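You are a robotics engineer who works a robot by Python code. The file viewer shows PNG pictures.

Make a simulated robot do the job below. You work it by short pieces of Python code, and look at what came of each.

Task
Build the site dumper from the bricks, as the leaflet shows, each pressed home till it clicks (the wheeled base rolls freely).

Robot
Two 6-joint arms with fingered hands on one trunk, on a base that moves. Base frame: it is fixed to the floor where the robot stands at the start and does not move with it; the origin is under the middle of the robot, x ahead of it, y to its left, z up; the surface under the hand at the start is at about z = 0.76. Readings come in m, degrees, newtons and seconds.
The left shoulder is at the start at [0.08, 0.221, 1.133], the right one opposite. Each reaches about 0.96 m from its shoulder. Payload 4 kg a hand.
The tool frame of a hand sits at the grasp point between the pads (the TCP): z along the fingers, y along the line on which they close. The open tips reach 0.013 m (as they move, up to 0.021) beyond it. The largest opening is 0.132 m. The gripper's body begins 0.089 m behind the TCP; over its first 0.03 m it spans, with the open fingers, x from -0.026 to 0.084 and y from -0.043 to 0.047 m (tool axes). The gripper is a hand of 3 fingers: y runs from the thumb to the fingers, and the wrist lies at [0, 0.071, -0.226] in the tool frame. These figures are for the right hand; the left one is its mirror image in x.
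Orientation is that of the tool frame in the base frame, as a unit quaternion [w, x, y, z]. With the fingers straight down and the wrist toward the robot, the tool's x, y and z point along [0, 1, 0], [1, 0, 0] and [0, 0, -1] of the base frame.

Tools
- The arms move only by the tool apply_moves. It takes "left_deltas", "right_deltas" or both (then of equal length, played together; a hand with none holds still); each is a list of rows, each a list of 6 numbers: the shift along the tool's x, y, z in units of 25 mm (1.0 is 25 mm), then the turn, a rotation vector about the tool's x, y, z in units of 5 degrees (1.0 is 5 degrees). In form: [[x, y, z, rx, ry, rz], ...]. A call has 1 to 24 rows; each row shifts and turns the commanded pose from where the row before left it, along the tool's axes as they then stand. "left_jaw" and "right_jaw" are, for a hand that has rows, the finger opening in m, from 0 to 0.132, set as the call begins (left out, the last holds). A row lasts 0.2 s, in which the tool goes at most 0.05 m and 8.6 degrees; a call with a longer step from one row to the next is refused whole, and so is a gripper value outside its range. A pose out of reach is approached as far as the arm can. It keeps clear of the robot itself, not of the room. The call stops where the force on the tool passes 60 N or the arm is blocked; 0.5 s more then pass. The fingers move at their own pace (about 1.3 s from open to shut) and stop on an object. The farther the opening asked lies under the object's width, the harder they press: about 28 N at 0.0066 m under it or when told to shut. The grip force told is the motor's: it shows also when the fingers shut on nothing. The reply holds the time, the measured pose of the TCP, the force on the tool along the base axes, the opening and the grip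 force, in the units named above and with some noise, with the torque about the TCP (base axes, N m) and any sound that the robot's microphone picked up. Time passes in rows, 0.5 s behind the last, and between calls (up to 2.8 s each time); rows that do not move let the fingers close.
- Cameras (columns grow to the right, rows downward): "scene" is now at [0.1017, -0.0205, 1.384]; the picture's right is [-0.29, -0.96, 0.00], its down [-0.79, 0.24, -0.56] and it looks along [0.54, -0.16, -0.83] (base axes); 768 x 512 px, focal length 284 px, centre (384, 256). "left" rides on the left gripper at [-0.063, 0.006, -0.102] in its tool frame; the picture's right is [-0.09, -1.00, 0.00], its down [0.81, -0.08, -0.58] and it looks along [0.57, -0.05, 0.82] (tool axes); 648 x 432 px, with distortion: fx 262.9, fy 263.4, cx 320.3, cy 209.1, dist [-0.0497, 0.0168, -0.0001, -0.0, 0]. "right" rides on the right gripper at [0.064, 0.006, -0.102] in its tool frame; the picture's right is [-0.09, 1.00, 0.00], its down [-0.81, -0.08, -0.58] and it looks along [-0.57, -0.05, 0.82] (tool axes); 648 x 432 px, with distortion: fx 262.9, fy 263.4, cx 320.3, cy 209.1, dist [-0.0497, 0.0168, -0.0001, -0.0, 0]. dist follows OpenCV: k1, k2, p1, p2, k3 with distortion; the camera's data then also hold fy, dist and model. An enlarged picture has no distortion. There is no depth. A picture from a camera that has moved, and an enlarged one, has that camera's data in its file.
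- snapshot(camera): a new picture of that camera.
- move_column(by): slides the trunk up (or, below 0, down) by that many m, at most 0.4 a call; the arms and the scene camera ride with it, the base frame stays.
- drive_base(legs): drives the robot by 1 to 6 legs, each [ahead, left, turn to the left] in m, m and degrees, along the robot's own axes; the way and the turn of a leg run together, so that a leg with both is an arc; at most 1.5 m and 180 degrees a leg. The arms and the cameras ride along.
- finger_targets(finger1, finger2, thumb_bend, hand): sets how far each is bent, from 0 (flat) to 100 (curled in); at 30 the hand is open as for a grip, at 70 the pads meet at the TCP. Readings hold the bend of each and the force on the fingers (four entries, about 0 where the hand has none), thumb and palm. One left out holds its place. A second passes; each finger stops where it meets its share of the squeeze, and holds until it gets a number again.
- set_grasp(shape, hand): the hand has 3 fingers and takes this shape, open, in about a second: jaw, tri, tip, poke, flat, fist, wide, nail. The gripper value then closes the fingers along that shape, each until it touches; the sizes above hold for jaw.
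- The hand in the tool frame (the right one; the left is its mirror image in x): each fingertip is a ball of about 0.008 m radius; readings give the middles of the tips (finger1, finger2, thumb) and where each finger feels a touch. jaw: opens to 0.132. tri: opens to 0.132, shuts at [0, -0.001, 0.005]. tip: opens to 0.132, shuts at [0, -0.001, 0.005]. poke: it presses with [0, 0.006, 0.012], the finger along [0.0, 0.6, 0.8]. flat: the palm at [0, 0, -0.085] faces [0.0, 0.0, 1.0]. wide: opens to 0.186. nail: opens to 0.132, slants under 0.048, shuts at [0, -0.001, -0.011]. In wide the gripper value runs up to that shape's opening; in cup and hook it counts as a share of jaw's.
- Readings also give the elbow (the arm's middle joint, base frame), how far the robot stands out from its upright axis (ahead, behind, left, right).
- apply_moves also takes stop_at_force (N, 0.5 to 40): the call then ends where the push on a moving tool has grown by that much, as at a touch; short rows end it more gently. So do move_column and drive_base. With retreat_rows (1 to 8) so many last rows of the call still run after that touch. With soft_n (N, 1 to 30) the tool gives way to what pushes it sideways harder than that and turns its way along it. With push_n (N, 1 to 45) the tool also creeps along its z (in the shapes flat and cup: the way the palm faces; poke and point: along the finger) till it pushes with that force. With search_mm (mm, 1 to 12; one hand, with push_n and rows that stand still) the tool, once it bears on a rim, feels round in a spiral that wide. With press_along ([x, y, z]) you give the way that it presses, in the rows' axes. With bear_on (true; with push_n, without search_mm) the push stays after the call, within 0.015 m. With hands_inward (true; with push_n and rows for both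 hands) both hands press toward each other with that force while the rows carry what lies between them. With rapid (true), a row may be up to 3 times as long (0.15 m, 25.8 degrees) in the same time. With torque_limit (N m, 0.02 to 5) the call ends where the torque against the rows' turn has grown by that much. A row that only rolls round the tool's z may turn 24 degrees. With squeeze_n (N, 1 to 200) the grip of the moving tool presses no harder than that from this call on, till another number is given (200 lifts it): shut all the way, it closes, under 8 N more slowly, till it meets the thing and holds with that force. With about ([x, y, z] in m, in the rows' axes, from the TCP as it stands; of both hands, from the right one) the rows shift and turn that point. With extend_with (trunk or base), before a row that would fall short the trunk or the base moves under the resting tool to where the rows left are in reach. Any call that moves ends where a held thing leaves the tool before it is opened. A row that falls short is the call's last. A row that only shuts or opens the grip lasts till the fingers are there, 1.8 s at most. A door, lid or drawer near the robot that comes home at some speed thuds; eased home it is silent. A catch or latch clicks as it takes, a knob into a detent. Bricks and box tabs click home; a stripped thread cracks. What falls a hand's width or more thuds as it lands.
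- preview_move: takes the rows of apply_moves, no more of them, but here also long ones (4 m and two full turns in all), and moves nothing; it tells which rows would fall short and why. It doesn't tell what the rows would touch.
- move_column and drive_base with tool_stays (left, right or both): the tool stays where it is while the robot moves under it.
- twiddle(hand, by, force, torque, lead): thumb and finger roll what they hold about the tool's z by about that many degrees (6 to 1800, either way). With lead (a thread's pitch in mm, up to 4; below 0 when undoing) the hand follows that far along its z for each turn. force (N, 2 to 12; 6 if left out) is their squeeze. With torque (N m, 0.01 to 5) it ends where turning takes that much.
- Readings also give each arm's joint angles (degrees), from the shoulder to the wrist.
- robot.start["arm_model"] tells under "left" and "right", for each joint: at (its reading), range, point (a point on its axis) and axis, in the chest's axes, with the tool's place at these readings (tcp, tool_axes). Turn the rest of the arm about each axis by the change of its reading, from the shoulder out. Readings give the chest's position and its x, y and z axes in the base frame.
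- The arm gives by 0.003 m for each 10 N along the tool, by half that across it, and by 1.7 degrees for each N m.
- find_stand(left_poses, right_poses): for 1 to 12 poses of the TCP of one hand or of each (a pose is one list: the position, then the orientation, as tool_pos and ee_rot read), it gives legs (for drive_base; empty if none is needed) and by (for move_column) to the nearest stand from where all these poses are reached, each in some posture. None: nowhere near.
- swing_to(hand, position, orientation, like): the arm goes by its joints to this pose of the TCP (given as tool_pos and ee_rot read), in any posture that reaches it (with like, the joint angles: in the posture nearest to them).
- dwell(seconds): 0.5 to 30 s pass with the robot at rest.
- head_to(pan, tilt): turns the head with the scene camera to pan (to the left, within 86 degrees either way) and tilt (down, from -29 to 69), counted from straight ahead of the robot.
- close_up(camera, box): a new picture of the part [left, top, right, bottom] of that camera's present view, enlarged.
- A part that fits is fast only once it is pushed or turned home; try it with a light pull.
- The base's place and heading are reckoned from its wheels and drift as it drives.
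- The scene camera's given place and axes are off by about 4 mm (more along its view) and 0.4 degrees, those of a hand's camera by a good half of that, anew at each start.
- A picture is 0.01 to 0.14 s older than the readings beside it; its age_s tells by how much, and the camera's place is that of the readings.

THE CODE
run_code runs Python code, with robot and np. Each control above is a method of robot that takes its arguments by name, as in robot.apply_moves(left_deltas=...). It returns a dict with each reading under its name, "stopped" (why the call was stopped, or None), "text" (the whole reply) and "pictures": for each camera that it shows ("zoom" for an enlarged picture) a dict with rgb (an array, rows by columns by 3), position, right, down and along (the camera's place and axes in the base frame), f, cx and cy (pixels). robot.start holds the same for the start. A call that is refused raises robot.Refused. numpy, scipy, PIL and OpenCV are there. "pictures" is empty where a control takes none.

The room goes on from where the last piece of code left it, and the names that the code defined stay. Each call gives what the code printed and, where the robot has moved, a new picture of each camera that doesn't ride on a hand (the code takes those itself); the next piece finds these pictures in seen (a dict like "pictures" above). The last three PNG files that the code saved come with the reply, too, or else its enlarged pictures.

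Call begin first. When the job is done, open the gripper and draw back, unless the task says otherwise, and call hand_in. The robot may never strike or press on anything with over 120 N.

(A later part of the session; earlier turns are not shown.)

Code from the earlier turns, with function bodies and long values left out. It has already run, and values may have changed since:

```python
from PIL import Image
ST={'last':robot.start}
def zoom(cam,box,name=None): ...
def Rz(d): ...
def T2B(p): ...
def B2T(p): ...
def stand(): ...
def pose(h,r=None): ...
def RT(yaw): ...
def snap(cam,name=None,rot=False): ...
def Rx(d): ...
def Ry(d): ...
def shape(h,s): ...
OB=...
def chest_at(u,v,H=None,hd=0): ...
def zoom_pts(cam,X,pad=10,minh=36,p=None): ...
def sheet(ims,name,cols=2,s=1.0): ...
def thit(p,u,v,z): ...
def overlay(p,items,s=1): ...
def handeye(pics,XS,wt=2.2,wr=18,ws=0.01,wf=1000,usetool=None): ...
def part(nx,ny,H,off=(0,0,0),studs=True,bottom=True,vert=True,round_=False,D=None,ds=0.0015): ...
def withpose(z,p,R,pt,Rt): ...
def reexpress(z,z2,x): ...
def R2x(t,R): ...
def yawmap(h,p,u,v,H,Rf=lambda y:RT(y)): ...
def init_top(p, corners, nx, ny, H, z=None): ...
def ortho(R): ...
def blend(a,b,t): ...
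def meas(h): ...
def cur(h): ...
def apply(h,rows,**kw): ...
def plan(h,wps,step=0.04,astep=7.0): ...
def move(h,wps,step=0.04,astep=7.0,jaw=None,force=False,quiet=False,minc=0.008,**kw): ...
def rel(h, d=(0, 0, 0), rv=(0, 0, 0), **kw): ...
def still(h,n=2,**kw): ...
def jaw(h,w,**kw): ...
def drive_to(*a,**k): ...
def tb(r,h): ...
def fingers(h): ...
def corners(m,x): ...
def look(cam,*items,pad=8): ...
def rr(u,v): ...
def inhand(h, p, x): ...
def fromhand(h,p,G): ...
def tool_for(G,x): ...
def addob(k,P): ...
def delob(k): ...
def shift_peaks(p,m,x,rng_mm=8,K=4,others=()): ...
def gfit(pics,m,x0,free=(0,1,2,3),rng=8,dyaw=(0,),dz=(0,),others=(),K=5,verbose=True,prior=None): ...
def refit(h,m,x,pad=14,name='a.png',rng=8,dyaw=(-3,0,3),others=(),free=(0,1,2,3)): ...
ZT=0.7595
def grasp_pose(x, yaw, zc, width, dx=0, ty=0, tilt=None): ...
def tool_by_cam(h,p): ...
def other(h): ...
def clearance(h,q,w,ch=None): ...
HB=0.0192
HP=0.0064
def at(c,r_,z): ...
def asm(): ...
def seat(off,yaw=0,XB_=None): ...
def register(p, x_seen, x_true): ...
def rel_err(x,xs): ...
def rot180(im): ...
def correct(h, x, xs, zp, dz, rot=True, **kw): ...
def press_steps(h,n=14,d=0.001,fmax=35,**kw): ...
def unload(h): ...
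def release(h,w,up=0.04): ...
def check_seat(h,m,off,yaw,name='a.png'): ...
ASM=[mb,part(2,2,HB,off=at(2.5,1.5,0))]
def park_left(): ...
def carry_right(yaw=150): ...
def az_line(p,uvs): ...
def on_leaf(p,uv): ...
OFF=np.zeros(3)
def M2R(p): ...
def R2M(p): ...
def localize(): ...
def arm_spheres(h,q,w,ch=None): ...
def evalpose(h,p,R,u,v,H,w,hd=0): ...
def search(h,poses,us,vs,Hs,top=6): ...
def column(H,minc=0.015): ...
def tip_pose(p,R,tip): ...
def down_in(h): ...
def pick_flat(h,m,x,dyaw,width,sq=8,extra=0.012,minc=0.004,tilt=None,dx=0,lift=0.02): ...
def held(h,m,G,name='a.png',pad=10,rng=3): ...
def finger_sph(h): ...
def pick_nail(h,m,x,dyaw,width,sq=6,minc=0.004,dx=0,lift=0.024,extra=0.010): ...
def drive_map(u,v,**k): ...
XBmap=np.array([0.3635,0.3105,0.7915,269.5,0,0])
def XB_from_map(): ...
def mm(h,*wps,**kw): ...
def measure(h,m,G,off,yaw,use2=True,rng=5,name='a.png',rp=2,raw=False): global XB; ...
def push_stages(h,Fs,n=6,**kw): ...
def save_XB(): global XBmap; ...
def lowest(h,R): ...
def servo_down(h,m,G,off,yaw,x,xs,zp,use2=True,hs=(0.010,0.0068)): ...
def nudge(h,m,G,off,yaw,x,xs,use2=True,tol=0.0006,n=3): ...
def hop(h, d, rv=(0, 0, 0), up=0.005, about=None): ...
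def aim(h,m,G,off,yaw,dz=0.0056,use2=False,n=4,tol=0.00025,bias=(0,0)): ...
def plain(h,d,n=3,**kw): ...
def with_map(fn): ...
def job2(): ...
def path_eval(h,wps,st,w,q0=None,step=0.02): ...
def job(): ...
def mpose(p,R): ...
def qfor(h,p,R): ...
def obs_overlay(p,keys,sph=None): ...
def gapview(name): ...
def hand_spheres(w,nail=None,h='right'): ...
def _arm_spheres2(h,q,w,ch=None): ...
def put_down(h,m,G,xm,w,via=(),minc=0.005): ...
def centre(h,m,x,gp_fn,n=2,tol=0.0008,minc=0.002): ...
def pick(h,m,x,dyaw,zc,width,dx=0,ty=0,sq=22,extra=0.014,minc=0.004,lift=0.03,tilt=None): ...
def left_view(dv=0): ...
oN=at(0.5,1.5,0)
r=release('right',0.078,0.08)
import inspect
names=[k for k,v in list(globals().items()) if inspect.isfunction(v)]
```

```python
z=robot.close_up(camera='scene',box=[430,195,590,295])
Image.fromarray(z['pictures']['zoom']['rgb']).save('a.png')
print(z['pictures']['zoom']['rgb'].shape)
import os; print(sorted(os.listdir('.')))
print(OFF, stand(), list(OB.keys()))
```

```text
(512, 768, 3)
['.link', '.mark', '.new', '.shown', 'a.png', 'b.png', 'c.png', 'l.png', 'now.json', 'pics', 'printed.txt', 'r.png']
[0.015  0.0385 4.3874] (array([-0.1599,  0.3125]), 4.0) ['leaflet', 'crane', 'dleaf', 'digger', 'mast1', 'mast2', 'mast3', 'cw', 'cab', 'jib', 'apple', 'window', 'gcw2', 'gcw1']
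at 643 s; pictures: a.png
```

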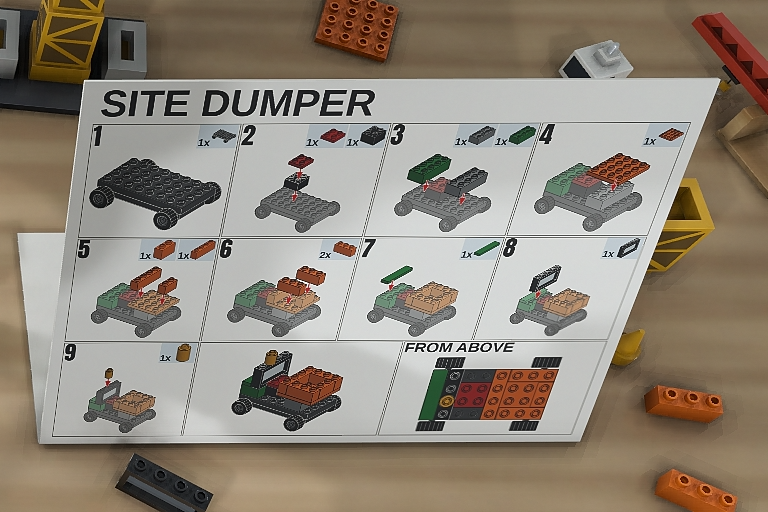

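```python
for k,v in OB.items():
    P=np.array(v[0] if isinstance(v,tuple) else v.data if hasattr(v,'data') and not isinstance(v,np.ndarray) else v)
    print(k, np.round(P.min(0),3), np.round(P.max(0),3))
r=park_left()
```

```text
leaflet [ 0.354 -0.306  0.76 ] [0.545 0.118 1.032]
crane [ 0.657 -0.046  0.76 ] [0.767 0.256 1.08 ]
dleaf [0.64 0.61 0.76] [0.82  1.04  1.025]
digger [0.48  0.535 0.76 ] [0.62  0.725 0.87 ]
mast1 [0.415 0.42  0.76 ] [0.465 0.47  0.83 ]
mast2 [0.445 0.18  0.76 ] [0.485 0.22  0.83 ]
mast3 [ 0.503 -0.418  0.76 ] [ 0.558 -0.362  0.83 ]
cw [0.502 0.411 0.76 ] [0.608 0.455 0.79 ]
cab [ 0.668 -0.432  0.76 ] [ 0.722 -0.378  0.804]
jib [ 0.455 -0.622  0.76 ] [ 0.785 -0.508  0.84 ]
apple [0.34 0.81 0.76] [0.42 0.89 0.84]
window [ 0.282 -0.003  0.76 ] [0.328 0.061 0.802]
gcw2 [ 0.59  -0.291  0.76 ] [ 0.654 -0.256  0.79 ]
gcw1 [ 0.59  -0.139  0.76 ] [ 0.656 -0.083  0.785]
t=648.4 left T=[-0.0348  0.9766  1.1857] yaw=286.6 z=[ 0.07   0.031 -0.997] F=[-0.8 -0.8  0.9] M=[0.   0.03 0.02] w=0.1319 gf=0.1 J=[76, 16, 0, 129, -14, -106, -160]
at 648 s; pictures: scene
```

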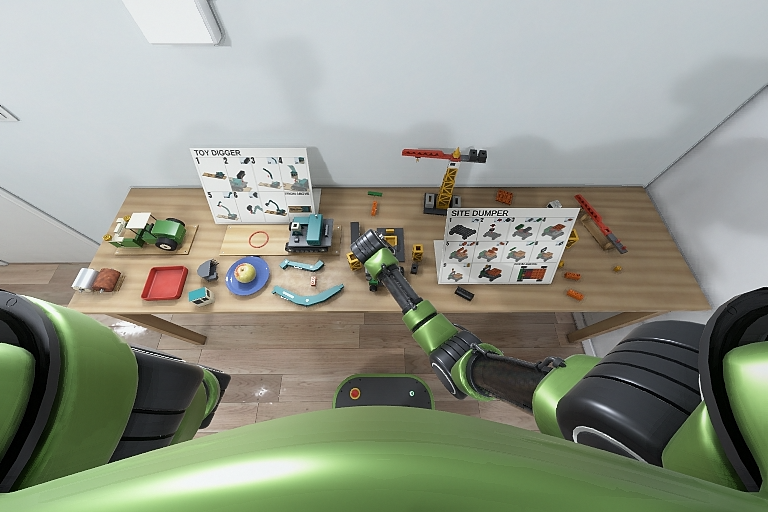

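```python
r=left_view()
ims=[]
for s,w in (('jaw',0.064),('nail',0.074),('nail',0.064),('nail',0.056),('nail',0.046)):
    if ST['last']['right_shape']!=s: r=shape('right',s)
    r=jaw('right',w); r=still('right',2); print(s,w,r['right_grip_width'],r['right_bend']); fingers('right')
    p,R=pose('right'); X=np.array([p+R@np.array([a,b,c]) for a in (-.02,.02) for b in (-.07,.07) for c in (-.04,.02)])
    z=zoom_pts('left',X,4); ims.append(rot180(z['rgb']))
sheet(ims[:4],'a.png',2); sheet(ims[4:],'b.png',1)
```

```text
t=652.9 left T=[0.2623 0.5071 0.8591] yaw=219.4 z=[ 0.268 -0.327 -0.906] F=[ 0.7 -0.5  0.7] M=[ 0.02 -0.02 -0.02] w=0.1319 gf=0.1 J=[-4, -20, 0, 104, -15, -40, -124]
jaw 0.064 0.0638 [51.0, 51.0, 50.0]
  tips [[0.0115, 0.04, 0.0044], [-0.0118, 0.0405, 0.0054], [0.0, -0.0409, 0.0042]] forces [0.0, 0.0, 0.0, 0.1, 0.1, 0.1] touch None
nail 0.074 0.0739 [48.0, 48.0, 48.0]
  tips [[0.0121, 0.0441, 0.0044], [-0.0119, 0.0448, 0.0047], [0.0, -0.0457, 0.0034]] forces [0.1, 0.0, 0.1, 0.0, 0.0, 0.0] touch None
nail 0.064 0.0644 [52.0, 52.0, 48.0]
  tips [[0.0122, 0.0388, 0.0001], [-0.0122, 0.04, -0.0001], [-0.0003, -0.0422, -0.0009]] forces [0.0, 0.0, 0.0, 0.1, 0.0, 0.0] touch None
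nail 0.056 0.0563 [55.0, 55.0, 48.0]
  tips [[0.0125, 0.0351, -0.005], [-0.0118, 0.0358, -0.0052], [0.0002, -0.0362, -0.0057]] forces [0.1, 0.1, 0.0, 0.1, 0.1, 0.1] touch None
nail 0.046 0.0454 [60.0, 60.0, 48.0]
  tips [[0.0124, 0.0304, -0.0108], [-0.0115, 0.0308, -0.0105], [0.0006, -0.0319, -0.0122]] forces [0.0, 0.0, 0.0, 0.0, 0.0, 0.0] touch None
at 663 s; pictures: scene, a.png, b.png
```

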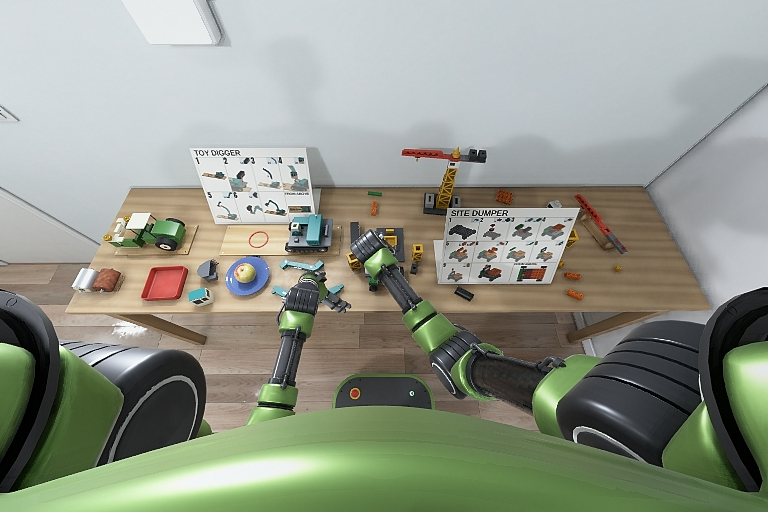

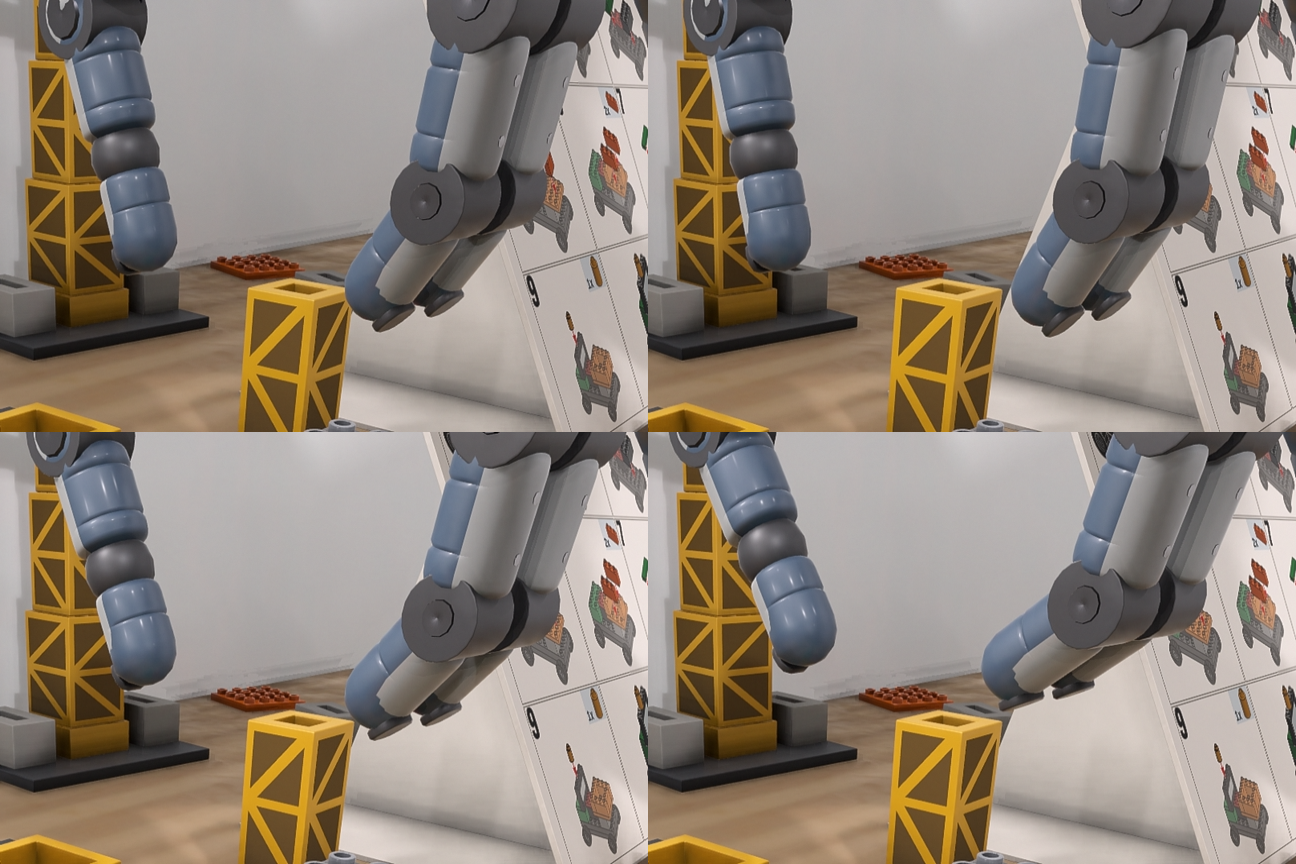

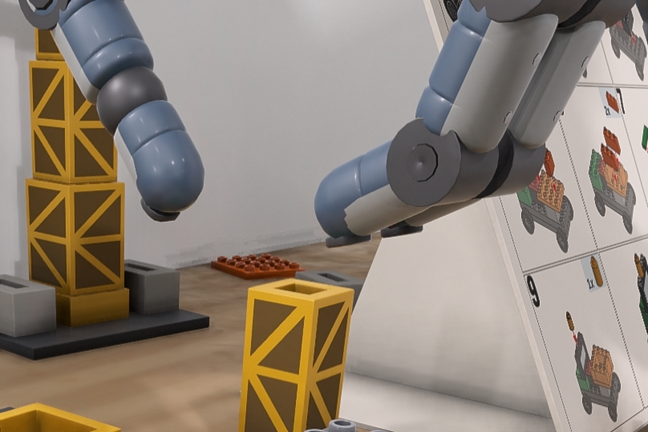

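```python
r=shape('right','jaw')
r=park_left()
r=rel('right',(0,0,0.16))
def job():
    for yaw in (76,166,256,346):
        print('yaw',yaw)
        search('right',[((0.764,-0.215,0.772),RT(yaw),0.074),((0.764,-0.215,0.81),RT(yaw),0.074)],(0.0,0.06,0.12,0.18,0.24),(-0.52,-0.46,-0.38,-0.3,-0.2,-0.1),(1.25,1.32,1.38,1.44,1.5,1.56),top=3)
o=OFF.copy(); OFF[:]=0
try: job()
finally: OFF[:]=o
```

```text
t=670.1 left T=[-0.032   0.9773  1.1792] yaw=286.6 z=[ 0.069  0.026 -0.997] F=[0.1 0.1 0.1] M=[-0.01 -0.03 -0.01] w=0.1319 gf=0.0 J=[75, 16, 0, 128, -14, -105, -160]
t=671.6 right T=[0.352  0.3848 1.0466] yaw=182.6 z=[-0.029 -0.006 -1.   ] F=[-0.   0.4  0.4] M=[ 0.02 -0.    0.02] w=0.1315 gf=0.0 J=[-35, 15, 0, 103, -22, -86, -148]
yaw 76
   0.04 (0.18, -0.1, 1.44, 14, ('wall', (0.001, 'hand')), 35, [-18, 35, 0, 35, -33, -93, -52])
   0.01 (0.24, -0.1, 1.5, 17, ('wall', (-0.0, 'hand')), 36, [-21, 27, 0, 36, -32, -89, -47])
   0.0 (0.24, -0.1, 1.44, 7, ('leaflet', (-0.0, 'arm')), 58, [-21, 20, 0, 58, -33, -102, -55])
yaw 166
   0.03 (0.24, -0.3, 1.44, 50, ('wall', (0.0, 'hand')), 57, [-41, 21, 0, 57, -38, -59, -111])
   0.03 (0.24, -0.1, 1.56, 45, ('wall', (0.0, 'hand')), 47, [-18, 13, 0, 47, -42, -31, -117])
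   0.03 (0.24, -0.38, 1.38, 42, ('wall', (0.0, 'hand')), 55, [-47, 29, 0, 55, -38, -67, -109])
yaw 256
   -0.73 (0.24, -0.2, 1.5, 51, ('wall', (-0.023, 'hand')), 53, [-18, 16, 0, 53, 42, -54, 101])
   -0.73 (0.24, -0.3, 1.44, 49, ('wall', (-0.023, 'hand')), 59, [-29, 20, 0, 59, 35, -55, 119])
   -0.73 (0.18, -0.3, 1.38, 48, ('wall', (-0.023, 'hand')), 58, [-26, 27, 0, 58, 34, -62, 120])
yaw 346
   -1.57 (0.24, -0.2, 1.44, 2, ('wall', (-0.047, 'hand')), 37, [-20, 33, 0, 37, 22, -104, 33])
   -1.67 (0.24, -0.3, 1.38, 1, ('wall', (-0.05, 'hand')), 38, [-29, 39, 0, 38, 27, -106, 44])
   -1.7 (0.24, -0.38, 1.32, 2, ('wall', (-0.051, 'hand')), 32, [-36, 48, 0, 32, 31, -106, 51])
at 672 s; pictures: scene
```

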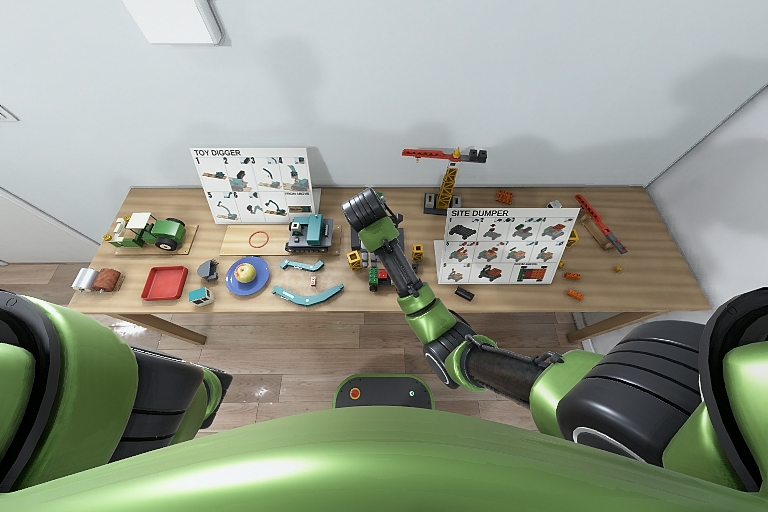

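```python
F1=np.array([0.012,0.010,0.005])
def dragpose(p,yaw,t):
    R=RT(yaw)@Ry(t); return (B2T(T2B(p)-R@F1),R,0.0)
def job():
    for yaw,t in ((120,-24),(150,-24),(166,-20)):
        print('drag',yaw,t)
        search('right',[dragpose((0.764,-0.215,0.778),yaw,t),dragpose((0.725,-0.215,0.778),yaw,t),((0.725,-0.215,0.762),RT(166),0.074),((0.725,-0.215,0.81),RT(166),0.074)],(0.12,0.18,0.22),(-0.5,-0.44,-0.38,-0.3,-0.2,-0.1),(1.32,1.38,1.44,1.5,1.56),top=4)
o=OFF.copy(); OFF[:]=0
try: job()
finally: OFF[:]=o
```

```text
drag 120 -24
   0.75 (0.22, -0.5, 1.32, 24, ('leaflet', (0.022, 'arm')), 26, [-55, 48, 0, 31, -46, -81, -48])
   0.62 (0.22, -0.44, 1.32, 24, ('leaflet', (0.018, 'arm')), 54, [-52, 34, 0, 56, -45, -87, -58])
   0.38 (0.22, -0.38, 1.32, 23, ('leaflet', (0.011, 'arm')), 69, [-48, 25, 0, 70, -45, -88, -65])
   0.35 (0.22, -0.44, 1.38, 32, ('leaflet', (0.01, 'arm')), 36, [-52, 38, 0, 39, -47, -78, -49])
drag 150 -24
   0.59 (0.22, -0.44, 1.32, 34, ('wall', (0.017, 'hand')), 54, [-47, 27, 0, 67, -37, -67, -87])
   0.58 (0.22, -0.5, 1.32, 24, ('wall', (0.017, 'hand')), 26, [-51, 37, 0, 51, -41, -65, -80])
   0.46 (0.22, -0.44, 1.38, 34, ('leaflet', (0.013, 'arm')), 36, [-47, 29, 0, 55, -41, -59, -80])
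   0.39 (0.22, -0.38, 1.32, 32, ('leaflet', (0.011, 'arm')), 69, [-43, 20, 0, 79, -34, -68, -94])
drag 166 -20
   -0.01 (0.22, -0.38, 1.38, 40, ('wall', (-0.001, 'hand')), 57, [-41, 22, 0, 67, -28, -53, -108])
   -0.01 (0.18, -0.44, 1.32, 39, ('wall', (-0.001, 'hand')), 43, [-43, 34, 0, 57, -28, -56, -107])
   -0.01 (0.22, -0.38, 1.44, 35, ('wall', (-0.001, 'hand')), 37, [-41, 25, 0, 52, -33, -43, -100])
   -0.01 (0.22, -0.3, 1.5, 35, ('wall', (-0.001, 'hand')), 37, [-33, 20, 0, 49, -34, -32, -102])
at 672 s; pictures: none, as the robot has not moved
```

```python
p=snap('scene'); 
z=zoom('scene',[480,290,720,450],'a.png')
for uv,zz in (((545,341),0),((555,345),0),((335,385),0.3),((432,385),0.3),((384,374),0.3),((335,385),0.2),((432,385),0.2),((384,374),0.2)):
    print(uv,zz,R2M(thit(p,uv[0],uv[1],zz)))
print(R2M(np.r_[stand()[0],0]))
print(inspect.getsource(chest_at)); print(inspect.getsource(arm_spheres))
```

```text
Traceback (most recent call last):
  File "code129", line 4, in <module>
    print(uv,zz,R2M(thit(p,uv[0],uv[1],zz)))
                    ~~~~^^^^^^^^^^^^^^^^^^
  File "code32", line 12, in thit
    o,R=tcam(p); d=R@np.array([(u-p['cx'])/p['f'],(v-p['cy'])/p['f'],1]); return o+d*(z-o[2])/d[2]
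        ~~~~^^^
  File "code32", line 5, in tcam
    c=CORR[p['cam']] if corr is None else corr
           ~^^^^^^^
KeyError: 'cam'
at 672 s; pictures: a.png
```

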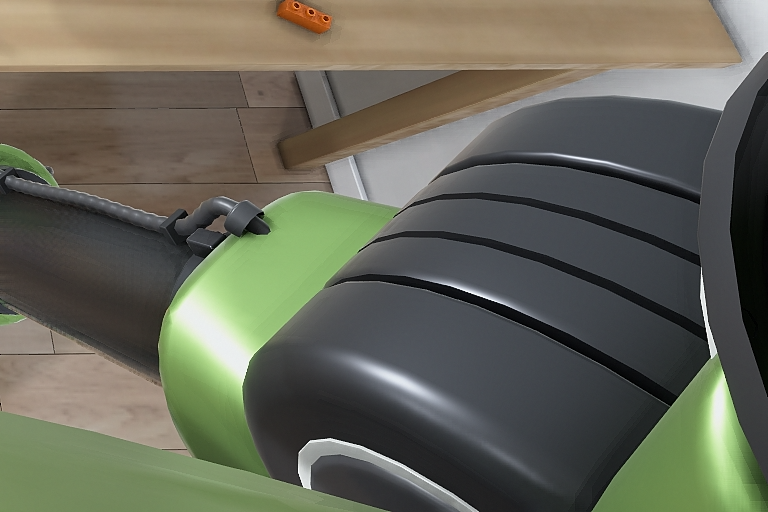

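```python
p['cam']='scene'; z['cam']='scene'
for uv in ((278,143),(288,172)): print('leg foot',R2M(thit(z,uv[0],uv[1],0)))
for uv,zz in (((335,400),0.3),((434,400),0.3),((384,374),0.3),((335,400),0.15),((434,400),0.15),((384,374),0.15)):
    print(uv,zz,R2M(thit(p,uv[0],uv[1],zz)))
print(R2M(np.r_[stand()[0],0]))
```

```text
leg foot [ 0.3308 -0.7948  0.    ]
leg foot [ 0.2773 -0.7971  0.    ]
(335, 400) 0.3 [-0.0217  0.5405  0.3   ]
(434, 400) 0.3 [-0.024  0.091  0.3  ]
(384, 374) 0.3 [0.0867 0.3175 0.3   ]
(335, 400) 0.15 [-0.0189  0.5634  0.15  ]
(434, 400) 0.15 [-0.0214  0.0671  0.15  ]
(384, 374) 0.15 [0.1007 0.3172 0.15  ]
[-0.1453  0.3192  0.    ]
at 672 s; pictures: none, as the robot has not moved
```

```python
r=carry_right(150)
r=drive_map(-0.08,-0.40)
def job():
    for st in ((0.22,-0.47,1.33),(0.22,-0.46,1.34),(0.2,-0.46,1.33)):
        print(st)
        d0=dragpose((0.764,-0.215,0.778),138,-24); d1=dragpose((0.73,-0.25,0.778),138,-24)
        path_eval('right',[((0.68,-0.5,0.95),RT(150)),((0.72,-0.33,0.87),RT(140)@Ry(-15)),(d0[0]+[0,0,0.04],d0[1]),d0[:2],d1[:2],((0.725,-0.25,0.83),RT(166)),((0.725,-0.25,0.762),RT(166))],st,0.02)
o=OFF.copy(); OFF[:]=0
try: job()
finally: OFF[:]=o
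```

```text
t=674.2 right T=[0.3108 0.196  1.1007] yaw=149.8 z=[-0.004 -0.001 -1.   ] F=[ 0.5 -0.1  0. ] M=[-0.03 -0.01  0.  ] w=0.1315 gf=0.0 J=[-19, 4, 0, 128, -32, -103, -142]
stand (array([-0.0404, -0.3875]), 5.300000000000001) None
localize [10.07 47.28  4.6 ] inliers 155 of 264
 map stand [-0.0766 -0.3952]
(0.22, -0.47, 1.33)
  to (0.72, -0.33, 0.87) margin 7 [('cab', (0.066, 'hand')), ('wall', (0.072, 'hand'))] [-48, 19, 0, 94, -39, -95, -97]
  to [ 0.7774 -0.2151  0.8274] margin 22 [('wall', (0.021, 'hand')), ('leaflet', (0.05, 'arm'))] [-51, 34, 0, 62, -42, -78, -75]
  to [ 0.7774 -0.2151  0.7874] margin 39 [('wall', (0.021, 'hand')), ('leaflet', (0.052, 'arm'))] [-51, 34, 0, 54, -44, -73, -70]
  to [ 0.7434 -0.2501  0.7874] margin 37 [('wall', (0.033, 'hand')), ('leaflet', (0.058, 'arm'))] [-52, 25, 0, 70, -43, -78, -74]
  to (0.725, -0.25, 0.83) margin 33 [('gcw2', (0.037, 'hand')), ('wall', (0.054, 'hand'))] [-52, 33, 0, 66, -36, -82, -114]
  to (0.725, -0.25, 0.762) margin 35 [('gcw2', (0.012, 'hand')), ('wall', (0.039, 'hand'))] [-52, 34, 0, 53, -38, -73, -107]
(0.22, -0.46, 1.34)
  to (0.72, -0.33, 0.87) margin 9 [('cab', (0.066, 'hand')), ('wall', (0.072, 'hand'))] [-47, 18, 0, 94, -39, -93, -97]
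  to [ 0.7774 -0.2151  0.8274] margin 24 [('wall', (0.021, 'hand')), ('leaflet', (0.048, 'arm'))] [-51, 32, 0, 63, -42, -77, -75]
  to [ 0.7774 -0.2151  0.7874] margin 40 [('wall', (0.021, 'hand')), ('leaflet', (0.049, 'arm'))] [-51, 33, 0, 55, -44, -72, -70]
  to [ 0.7434 -0.2501  0.7874] margin 39 [('wall', (0.033, 'hand')), ('leaflet', (0.055, 'arm'))] [-51, 23, 0, 70, -43, -76, -74]
  to (0.725, -0.25, 0.83) margin 34 [('gcw2', (0.037, 'hand')), ('leaflet', (0.054, 'arm'))] [-51, 32, 0, 67, -36, -81, -115]
  to (0.725, -0.25, 0.762) margin 36 [('gcw2', (0.012, 'hand')), ('wall', (0.039, 'hand'))] [-51, 33, 0, 54, -38, -72, -107]
(0.2, -0.46, 1.33)
  to (0.72, -0.33, 0.87) margin 9 [('cab', (0.066, 'hand')), ('wall', (0.072, 'hand'))] [-45, 20, 0, 92, -39, -93, -98]
  to [ 0.7774 -0.2151  0.8274] margin 24 [('wall', (0.021, 'hand')), ('leaflet', (0.043, 'arm'))] [-49, 35, 0, 60, -42, -76, -76]
  to [ 0.7774 -0.2151  0.7874] margin 41 [('wall', (0.021, 'hand')), ('leaflet', (0.045, 'arm'))] [-49, 35, 0, 52, -43, -71, -71]
  to [ 0.7434 -0.2501  0.7874] margin 39 [('wall', (0.033, 'hand')), ('leaflet', (0.052, 'arm'))] [-49, 26, 0, 68, -42, -76, -76]
  to (0.725, -0.25, 0.83) margin 35 [('gcw2', (0.037, 'hand')), ('leaflet', (0.052, 'arm'))] [-50, 34, 0, 64, -36, -80, -116]
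  to (0.725, -0.25, 0.762) margin 37 [('gcw2', (0.012, 'hand')), ('wall', (0.039, 'hand'))] [-50, 35, 0, 51, -38, -71, -108]
at 678 s; pictures: scene, 1670_zoom.png
```

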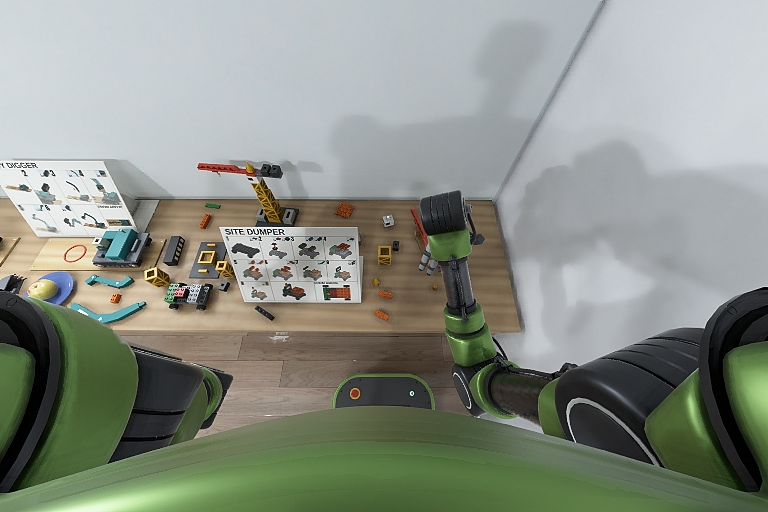

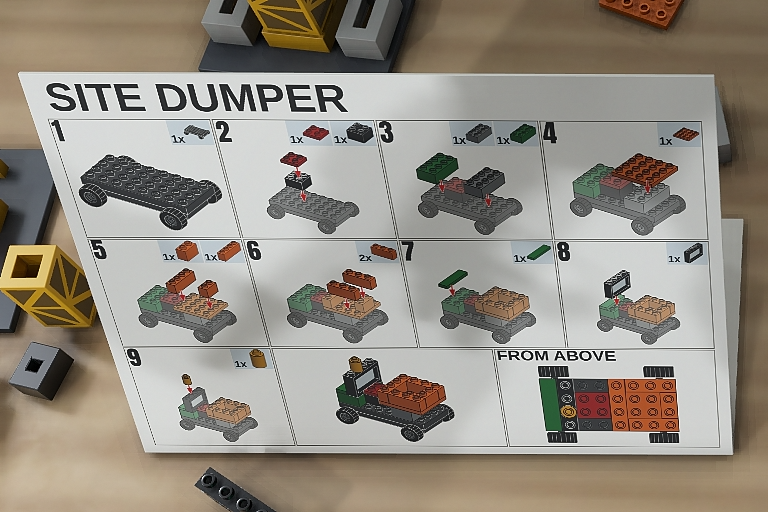

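```python
r=drive_map(0.05,-0.46)
m44=part(4,4,HP)
xO=np.r_[M2R((0.764,-0.215,ZT)),76+OFF[2],0,0]
xO,z=refit('scene',m44,xO,pad=14,rng=12,dyaw=(-6,-3,0,3,6),free=(0,1,3)); print('map',R2M(xO[:3]),xO[3]-OFF[2])
xOm=np.r_[R2M(xO[:3]),xO[3]-OFF[2]]
r=drive_map(0.2,-0.46)
```

```text
stand (array([ 0.0893, -0.4356]), 5.100000000000001) None
localize [ 8.32 48.41  4.62] inliers 87 of 181
 map stand [ 0.0504 -0.4546]
mfit [ 0.7821 -0.1385  0.7595] [72.46  0.    0.  ] score 0.605
map [ 0.7649 -0.2143  0.7595] 67.84823641758132
stand (array([ 0.2368, -0.4266]), 5.5) None
localize [ 7.85 49.33  4.35] inliers 46 of 131
 map stand [ 0.2003 -0.4596]
at 683 s; pictures: scene, a.png
```

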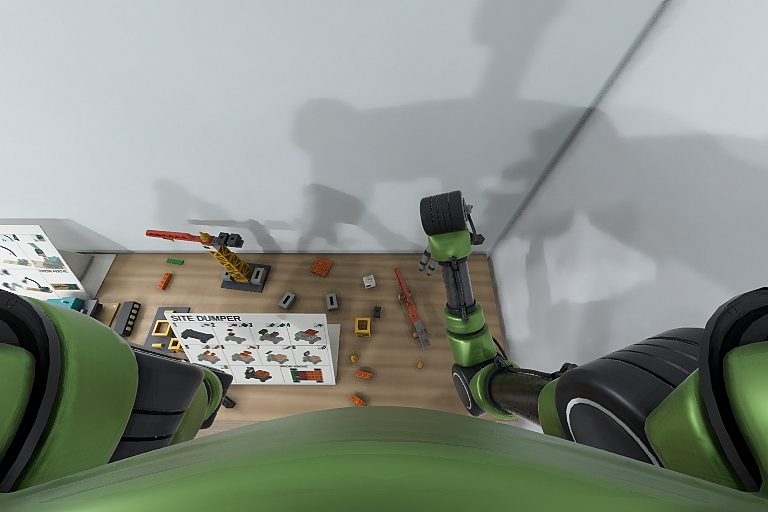

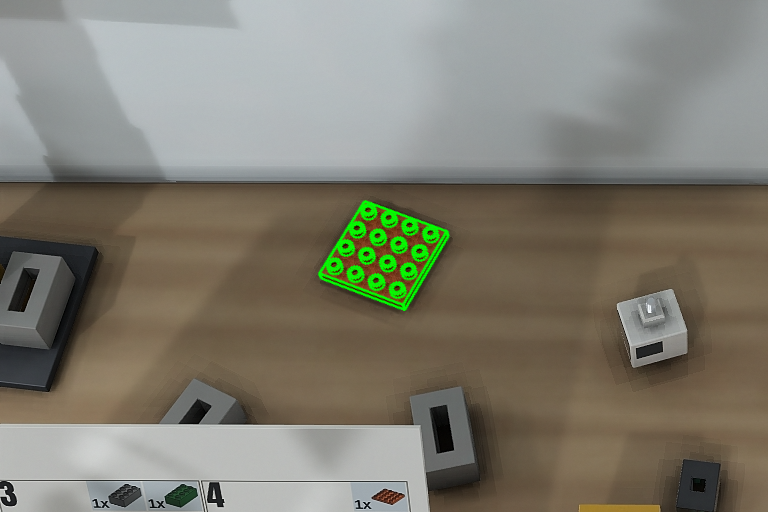

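```python
r=mm('right',(0.67,-0.53,1.09,150),jaw=0.0,squeeze_n=10)
r=column(1.34)
print(clearance('left',r['left_joint angles'],0.13)[:2])
d0=dragpose((xOm[0],xOm[1],0.778),138,-24)
r=mm('right',(0.72,-0.33,0.87,RT(140)@Ry(-15)),(*(d0[0]+[0,0,0.04]),d0[1]),step=0.03)
r=still('right')
xO=np.r_[M2R(xOm[:3]),xOm[3]+OFF[2],0,0]
xO,z=refit('right',m44,xO,pad=14,rng=8,dyaw=(-2,0,2)); print('map',R2M(xO[:3]),xO[3]-OFF[2]); fingers('right')
snap('right','r.png',True)
```

```text
t=684.0 right T=[ 0.7095 -0.4587  1.0917] yaw=154.4 z=[ 0.004 -0.002 -1.   ] F=[0.1 0.3 0. ] M=[ 0.02 -0.01 -0.02] w=0.1104 gf=0.0 J=[-29, 7, 0, 122, -35, -103, -136]
chest 1.3421 None
[('leaflet', (0.083, 'hand')), ('window', (0.16, 'arm'))]
t=690.6 right T=[ 0.7976 -0.1381  0.8274] yaw=142.2 z=[ 0.244  0.327 -0.913] F=[ 0.1 -0.5  0.4] M=[-0.02 -0.02 -0.04] w=0.0 gf=10.0 J=[-48, 34, 0, 60, -42, -75, -75]
mfit [ 0.7794 -0.142   0.7583] [72.56  0.    0.  ] score 0.585
map [ 0.7629 -0.2169  0.7583] 68.21450761959976
  tips [[0.0126, 0.0044, 0.0037], [-0.0117, 0.0045, 0.0042], [-0.0009, -0.0024, 0.0028]] forces [0.0, 0.0, 0.0, 0.0, 0.1, 0.1] touch None
at 691 s; pictures: scene, a.png, r.png
```

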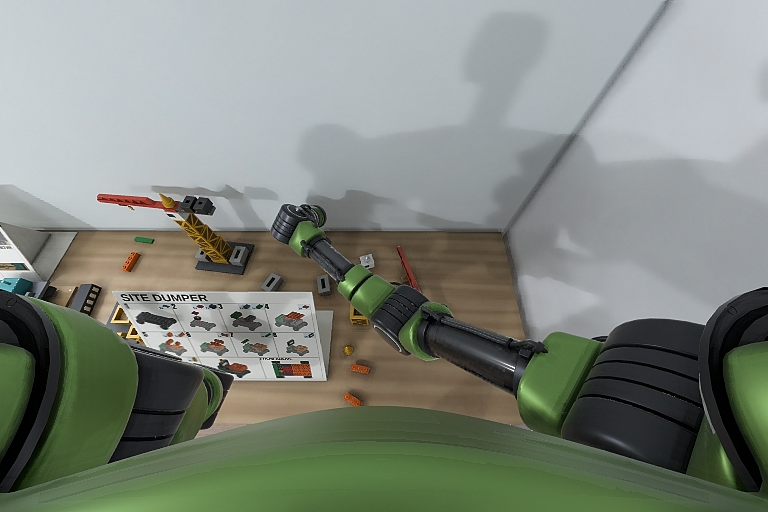

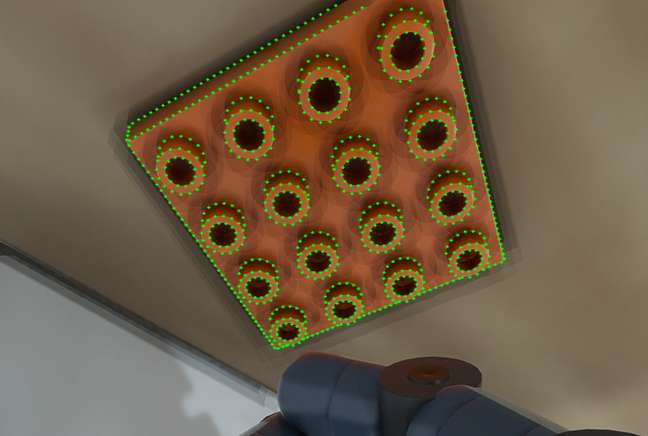

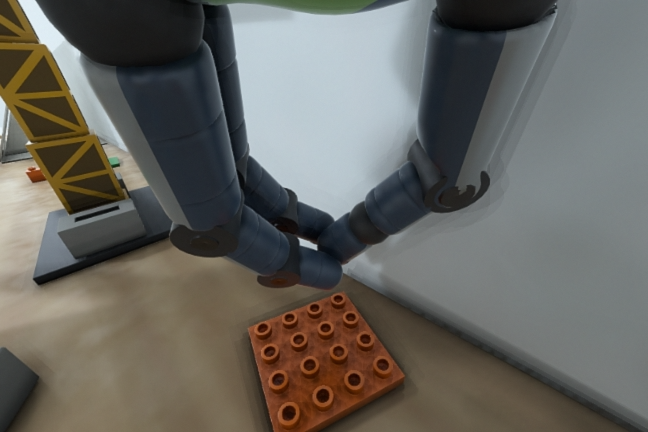

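```python
F1n=np.array(ST['last']['right_fingertips'][0])
tp,tR=tool_by_cam('right',z); tip=tp+tR@F1n; d=np.r_[xO[:2]-tip[:2],0]; print('tip',tip,'d',d)
r=rel('right',d+[0,0,0.785-tip[2]],step=0.008,stop_at_force=3)
r=rel('right',(0,0,-0.014),step=0.0012,stop_at_force=2); fingers('right')
r=still('right',4,push_n=3,press_along=down_in('right')); tb(r,'right'); fingers('right')
snap('right','r.png',True)
```

```text
tip [ 0.7855 -0.144   0.8186] d [-0.0061  0.002   0.    ]
t=693.0 right T=[ 0.7877 -0.1356  0.7945] yaw=142.4 z=[ 0.244  0.33  -0.912] F=[-0.6 -0.2 -0.4] M=[-0.   -0.02 -0.04] w=0.0 gf=10.4 J=[-49, 34, 0, 53, -43, -71, -71]
t=695.5 right T=[ 0.7877 -0.1357  0.7852] yaw=142.3 z=[ 0.243  0.329 -0.913] F=[0.3 0.8 0.8] M=[0.02 0.02 0.02] w=0.0 gf=10.2 J=[-49, 35, 0, 51, -44, -70, -70] >> stopped in row 10 (right hand): the force on the tool changed by as much as was asked; the commanded pose now lies on the row's line, as far along as the tool got
  tips [[0.0126, 0.0044, 0.0037], [-0.0117, 0.0045, 0.0042], [-0.0009, -0.0024, 0.0028]] forces [0.1, 0.0, 0.0, 0.0, 0.0, 0.0] touch None
t=696.6 right T=[ 0.7874 -0.1355  0.785 ] yaw=142.4 z=[ 0.244  0.33  -0.912] F=[0.4 0.  2.9] M=[ 0.    0.03 -0.01] w=0.0 gf=10.0 J=[-49, 35, 0, 51, -44, -70, -69]
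  tips [[0.0117, 0.0028, 0.0044], [-0.0117, 0.0045, 0.0042], [-0.0009, -0.0024, 0.0028]] forces [0.0, 0.0, 0.1, 0.0, 0.0, 0.0] touch None
at 697 s; pictures: scene, r.png
```

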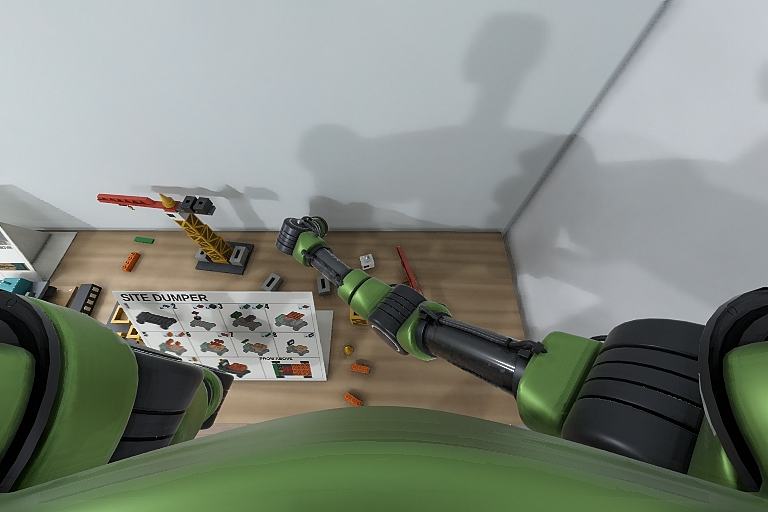

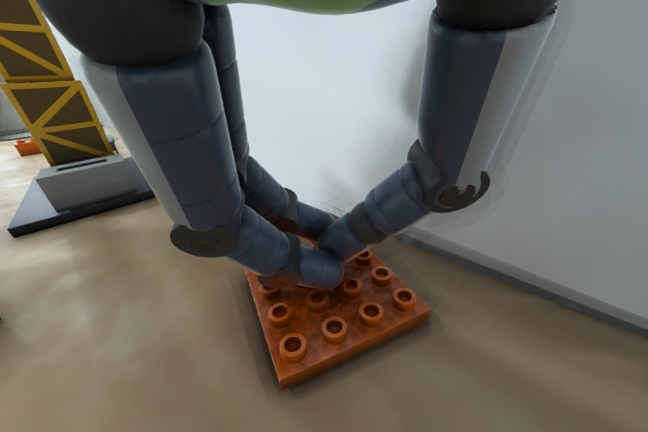

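```python
dd=Rz(OFF[2])@np.array([-0.042,-0.008,0])
r=rel('right',dd,step=0.003,push_n=3,press_along=down_in('right')); 
r=rel('right',(0,0,0.04),step=0.008); r=still('right')
xO[:2]+=dd[:2]
xO,z=refit('right',m44,xO,pad=14,rng=10,dyaw=(-12,-8,-4,0,4,8,12)); print('map',R2M(xO[:3]),xO[3]-OFF[2])
snap('right','r.png',True)
```

```text
t=700.0 right T=[ 0.7486 -0.148   0.7846] yaw=142.4 z=[ 0.244  0.33  -0.912] F=[0.7 0.4 3.5] M=[-0.02 -0.03 -0.01] w=0.0 gf=9.9 J=[-52, 28, 0, 63, -43, -75, -71]
t=701.9 right T=[ 0.7469 -0.1476  0.823 ] yaw=142.3 z=[ 0.243  0.329 -0.913] F=[ 0.  -0.1  0.1] M=[-0.01 -0.01 -0.01] w=0.0 gf=9.9 J=[-52, 27, 0, 70, -42, -80, -75]
mfit [ 0.7396 -0.1529  0.7603] [72.86  0.    0.  ] score 0.584
map [ 0.7223 -0.2248  0.7603] 68.51312161693237
at 702 s; pictures: scene, a.png, r.png
```

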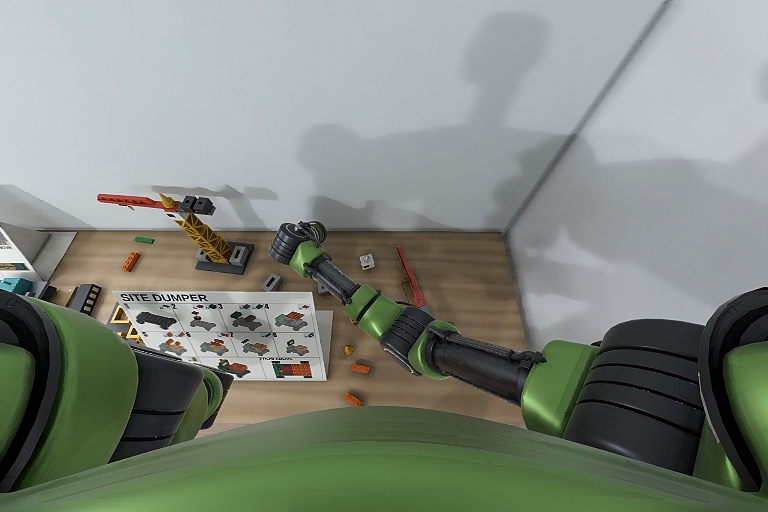

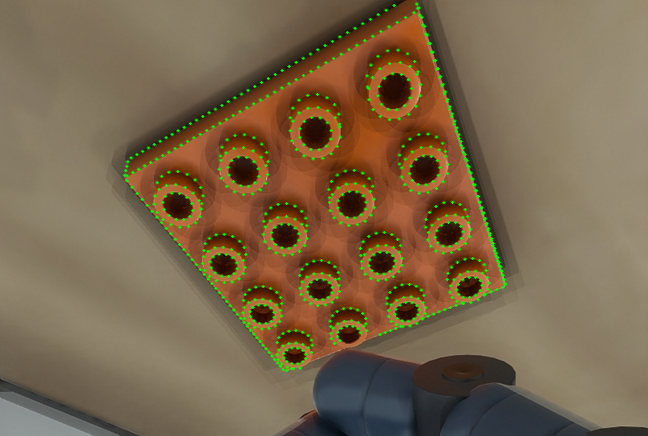

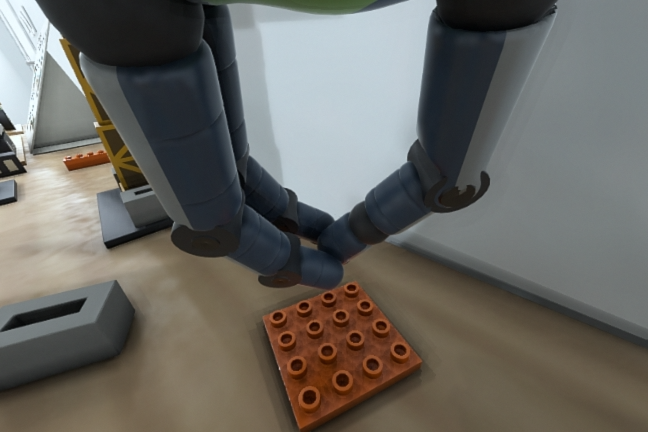

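```python
R=RT(xO[3]+90)
r=move('right',[(T2B((xO[0],xO[1],0.815)),R)],step=0.01,astep=5)
r=shape('right','nail'); ST['nail']=True
r=jaw('right',0.063,squeeze_n=200); r=still('right',2); fingers('right'); print(r['right_grip_width'])
r=move('right',[(T2B((xO[0],xO[1],0.79)),R)],step=0.008); r=still('right',2)
xO,z=refit('right',m44,xO,pad=10,rng=5,dyaw=(0,)); tp,tR=tool_by_cam('right',z); print('plate in tool',tR.T@(xO[:3]-tp))
snap('right','r.png',True)
```

```text
t=704.2 right T=[ 0.7388 -0.1528  0.8141] yaw=162.7 z=[ 0.003  0.003 -1.   ] F=[ 0.3  1.2 -0.3] M=[ 0.01  0.   -0.02] w=0.0 gf=10.0 J=[-51, 39, 0, 52, -39, -80, -103]
  tips [[0.0119, 0.0388, -0.001], [-0.0125, 0.0383, -0.0002], [-0.0006, -0.0405, -0.0016]] forces [0.0, 0.1, 0.0, 0.1, 0.0, 0.1] touch None
0.063
t=709.1 right T=[ 0.7383 -0.1533  0.7893] yaw=162.6 z=[ 0.001 -0.007 -1.   ] F=[-0.9 -0.1  0.6] M=[ 0.02  0.02 -0.01] w=0.063 gf=0.0 J=[-51, 40, 0, 46, -40, -77, -100]
mfit [ 0.7395 -0.153   0.7611] [72.85  0.    0.  ] score 0.578
plate in tool [-0.     -0.0014  0.0294]
at 710 s; pictures: scene, a.png, r.png
```

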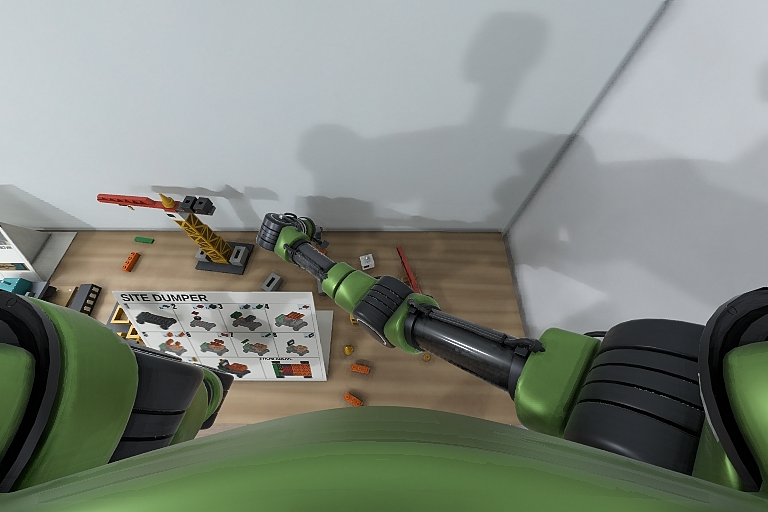

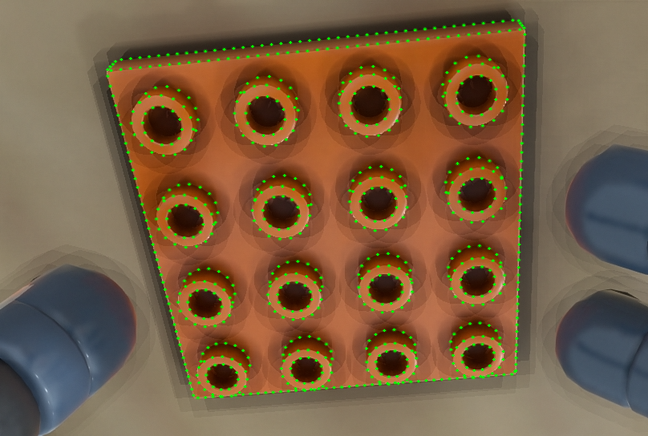

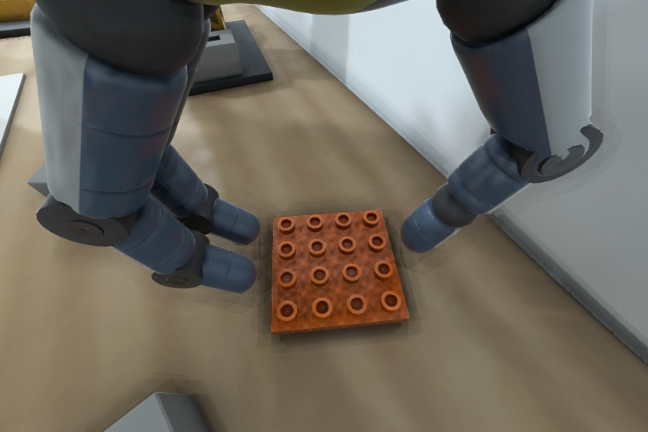

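```python
p,R=cur('right'); R=RT(xO[3]+90)@Rx(-0.8)
r=move('right',[(p-[0,0,0.012],R)],step=0.003,stop_at_force=3,minc=0.004)
r=rel('right',(0,0,-0.012),step=0.001,stop_at_force=2.5,minc=0.004); fingers('right')
r=still('right',6,push_n=4); tb(r,'right'); fingers('right')
z=look('right',(m44,xO),pad=25); x1=gfit([z],m44,xO,free=(0,1,2,3),rng=3,verbose=False); G=inhand('right',z,x1); print(G[0])
r=apply('right',[[0]*6]*8,right_jaw=0.0,squeeze_n=6,push_n=4); tb(r,'right'); fingers('right')
z2=look('right',(m44,xO),pad=25); x1=gfit([z2],m44,xO,free=range(6),rng=3,verbose=False); G=inhand('right',z2,x1); print(G[0],x1)
sheet([rot180(z['rgb']),rot180(z2['rgb'])],'a.png',2)
```

```text
t=711.3 right T=[ 0.7383 -0.1523  0.7785] yaw=163.0 z=[-0.013  0.004 -1.   ] F=[ 0.1  0.5 -0.9] M=[ 0.02 -0.03  0.01] w=0.063 gf=0.1 J=[-51, 41, 0, 43, -39, -74, -99]
t=714.6 right T=[ 0.7395 -0.1512  0.769 ] yaw=163.0 z=[-0.008  0.003 -1.   ] F=[ 0.3 -0.8  1.8] M=[-0.06 -0.1  -0.04] w=0.0634 gf=0.1 J=[-51, 42, 0, 39, -40, -73, -97] >> stopped in row 13 (right hand): the force on the tool changed by as much as was asked; the commanded pose now lies on the row's line, as far along as the tool got
  tips [[0.0119, 0.0388, -0.001], [-0.0107, 0.0395, -0.0011], [0.0003, -0.0409, -0.0012]] forces [0.0, 0.0, 0.0, 0.0, 2.3, 0.0] touch [None, None, [0.0003, -0.0431, 0.0089]]
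t=716.1 right T=[ 0.7386 -0.1521  0.7686] yaw=163.0 z=[-0.01   0.004 -1.   ] F=[ 0.1 -0.1  5. ] M=[-0.03 -0.19 -0.01] w=0.0624 gf=0.0 J=[-51, 42, 0, 39, -40, -72, -97]
  tips [[0.0119, 0.0388, -0.001], [-0.0107, 0.0395, -0.0011], [0.0004, -0.0402, -0.0026]] forces [0.0, 0.1, 0.0, 0.0, 4.5, 0.1] touch [None, None, [-0.0001, -0.0422, 0.0081]]
[ 0.0015 -0.0003  0.0081]
t=718.5 right T=[ 0.7396 -0.151   0.7654] yaw=163.0 z=[-0.01   0.002 -1.   ] F=[-2.1 -0.5  3.4] M=[-0.02 -0.09  0.02] w=0.0529 gf=6.2 J=[-51, 42, 0, 38, -40, -72, -97]
  tips [[0.0122, 0.0329, -0.0072], [-0.0122, 0.0331, -0.0068], [0.0005, -0.0325, -0.009]] forces [2.1, 2.4, 0.1, 0.0, 4.8, 0.0] touch [[0.0121, 0.03, 0.0009], [-0.0109, 0.0302, 0.0009], [-0.0011, -0.0329, 0.0005]]
[ 0.0015 -0.0009  0.0061] [ 0.7383 -0.1517  0.7604 72.8447  0.3099 -0.409 ]
at 719 s; pictures: scene, a.png
```

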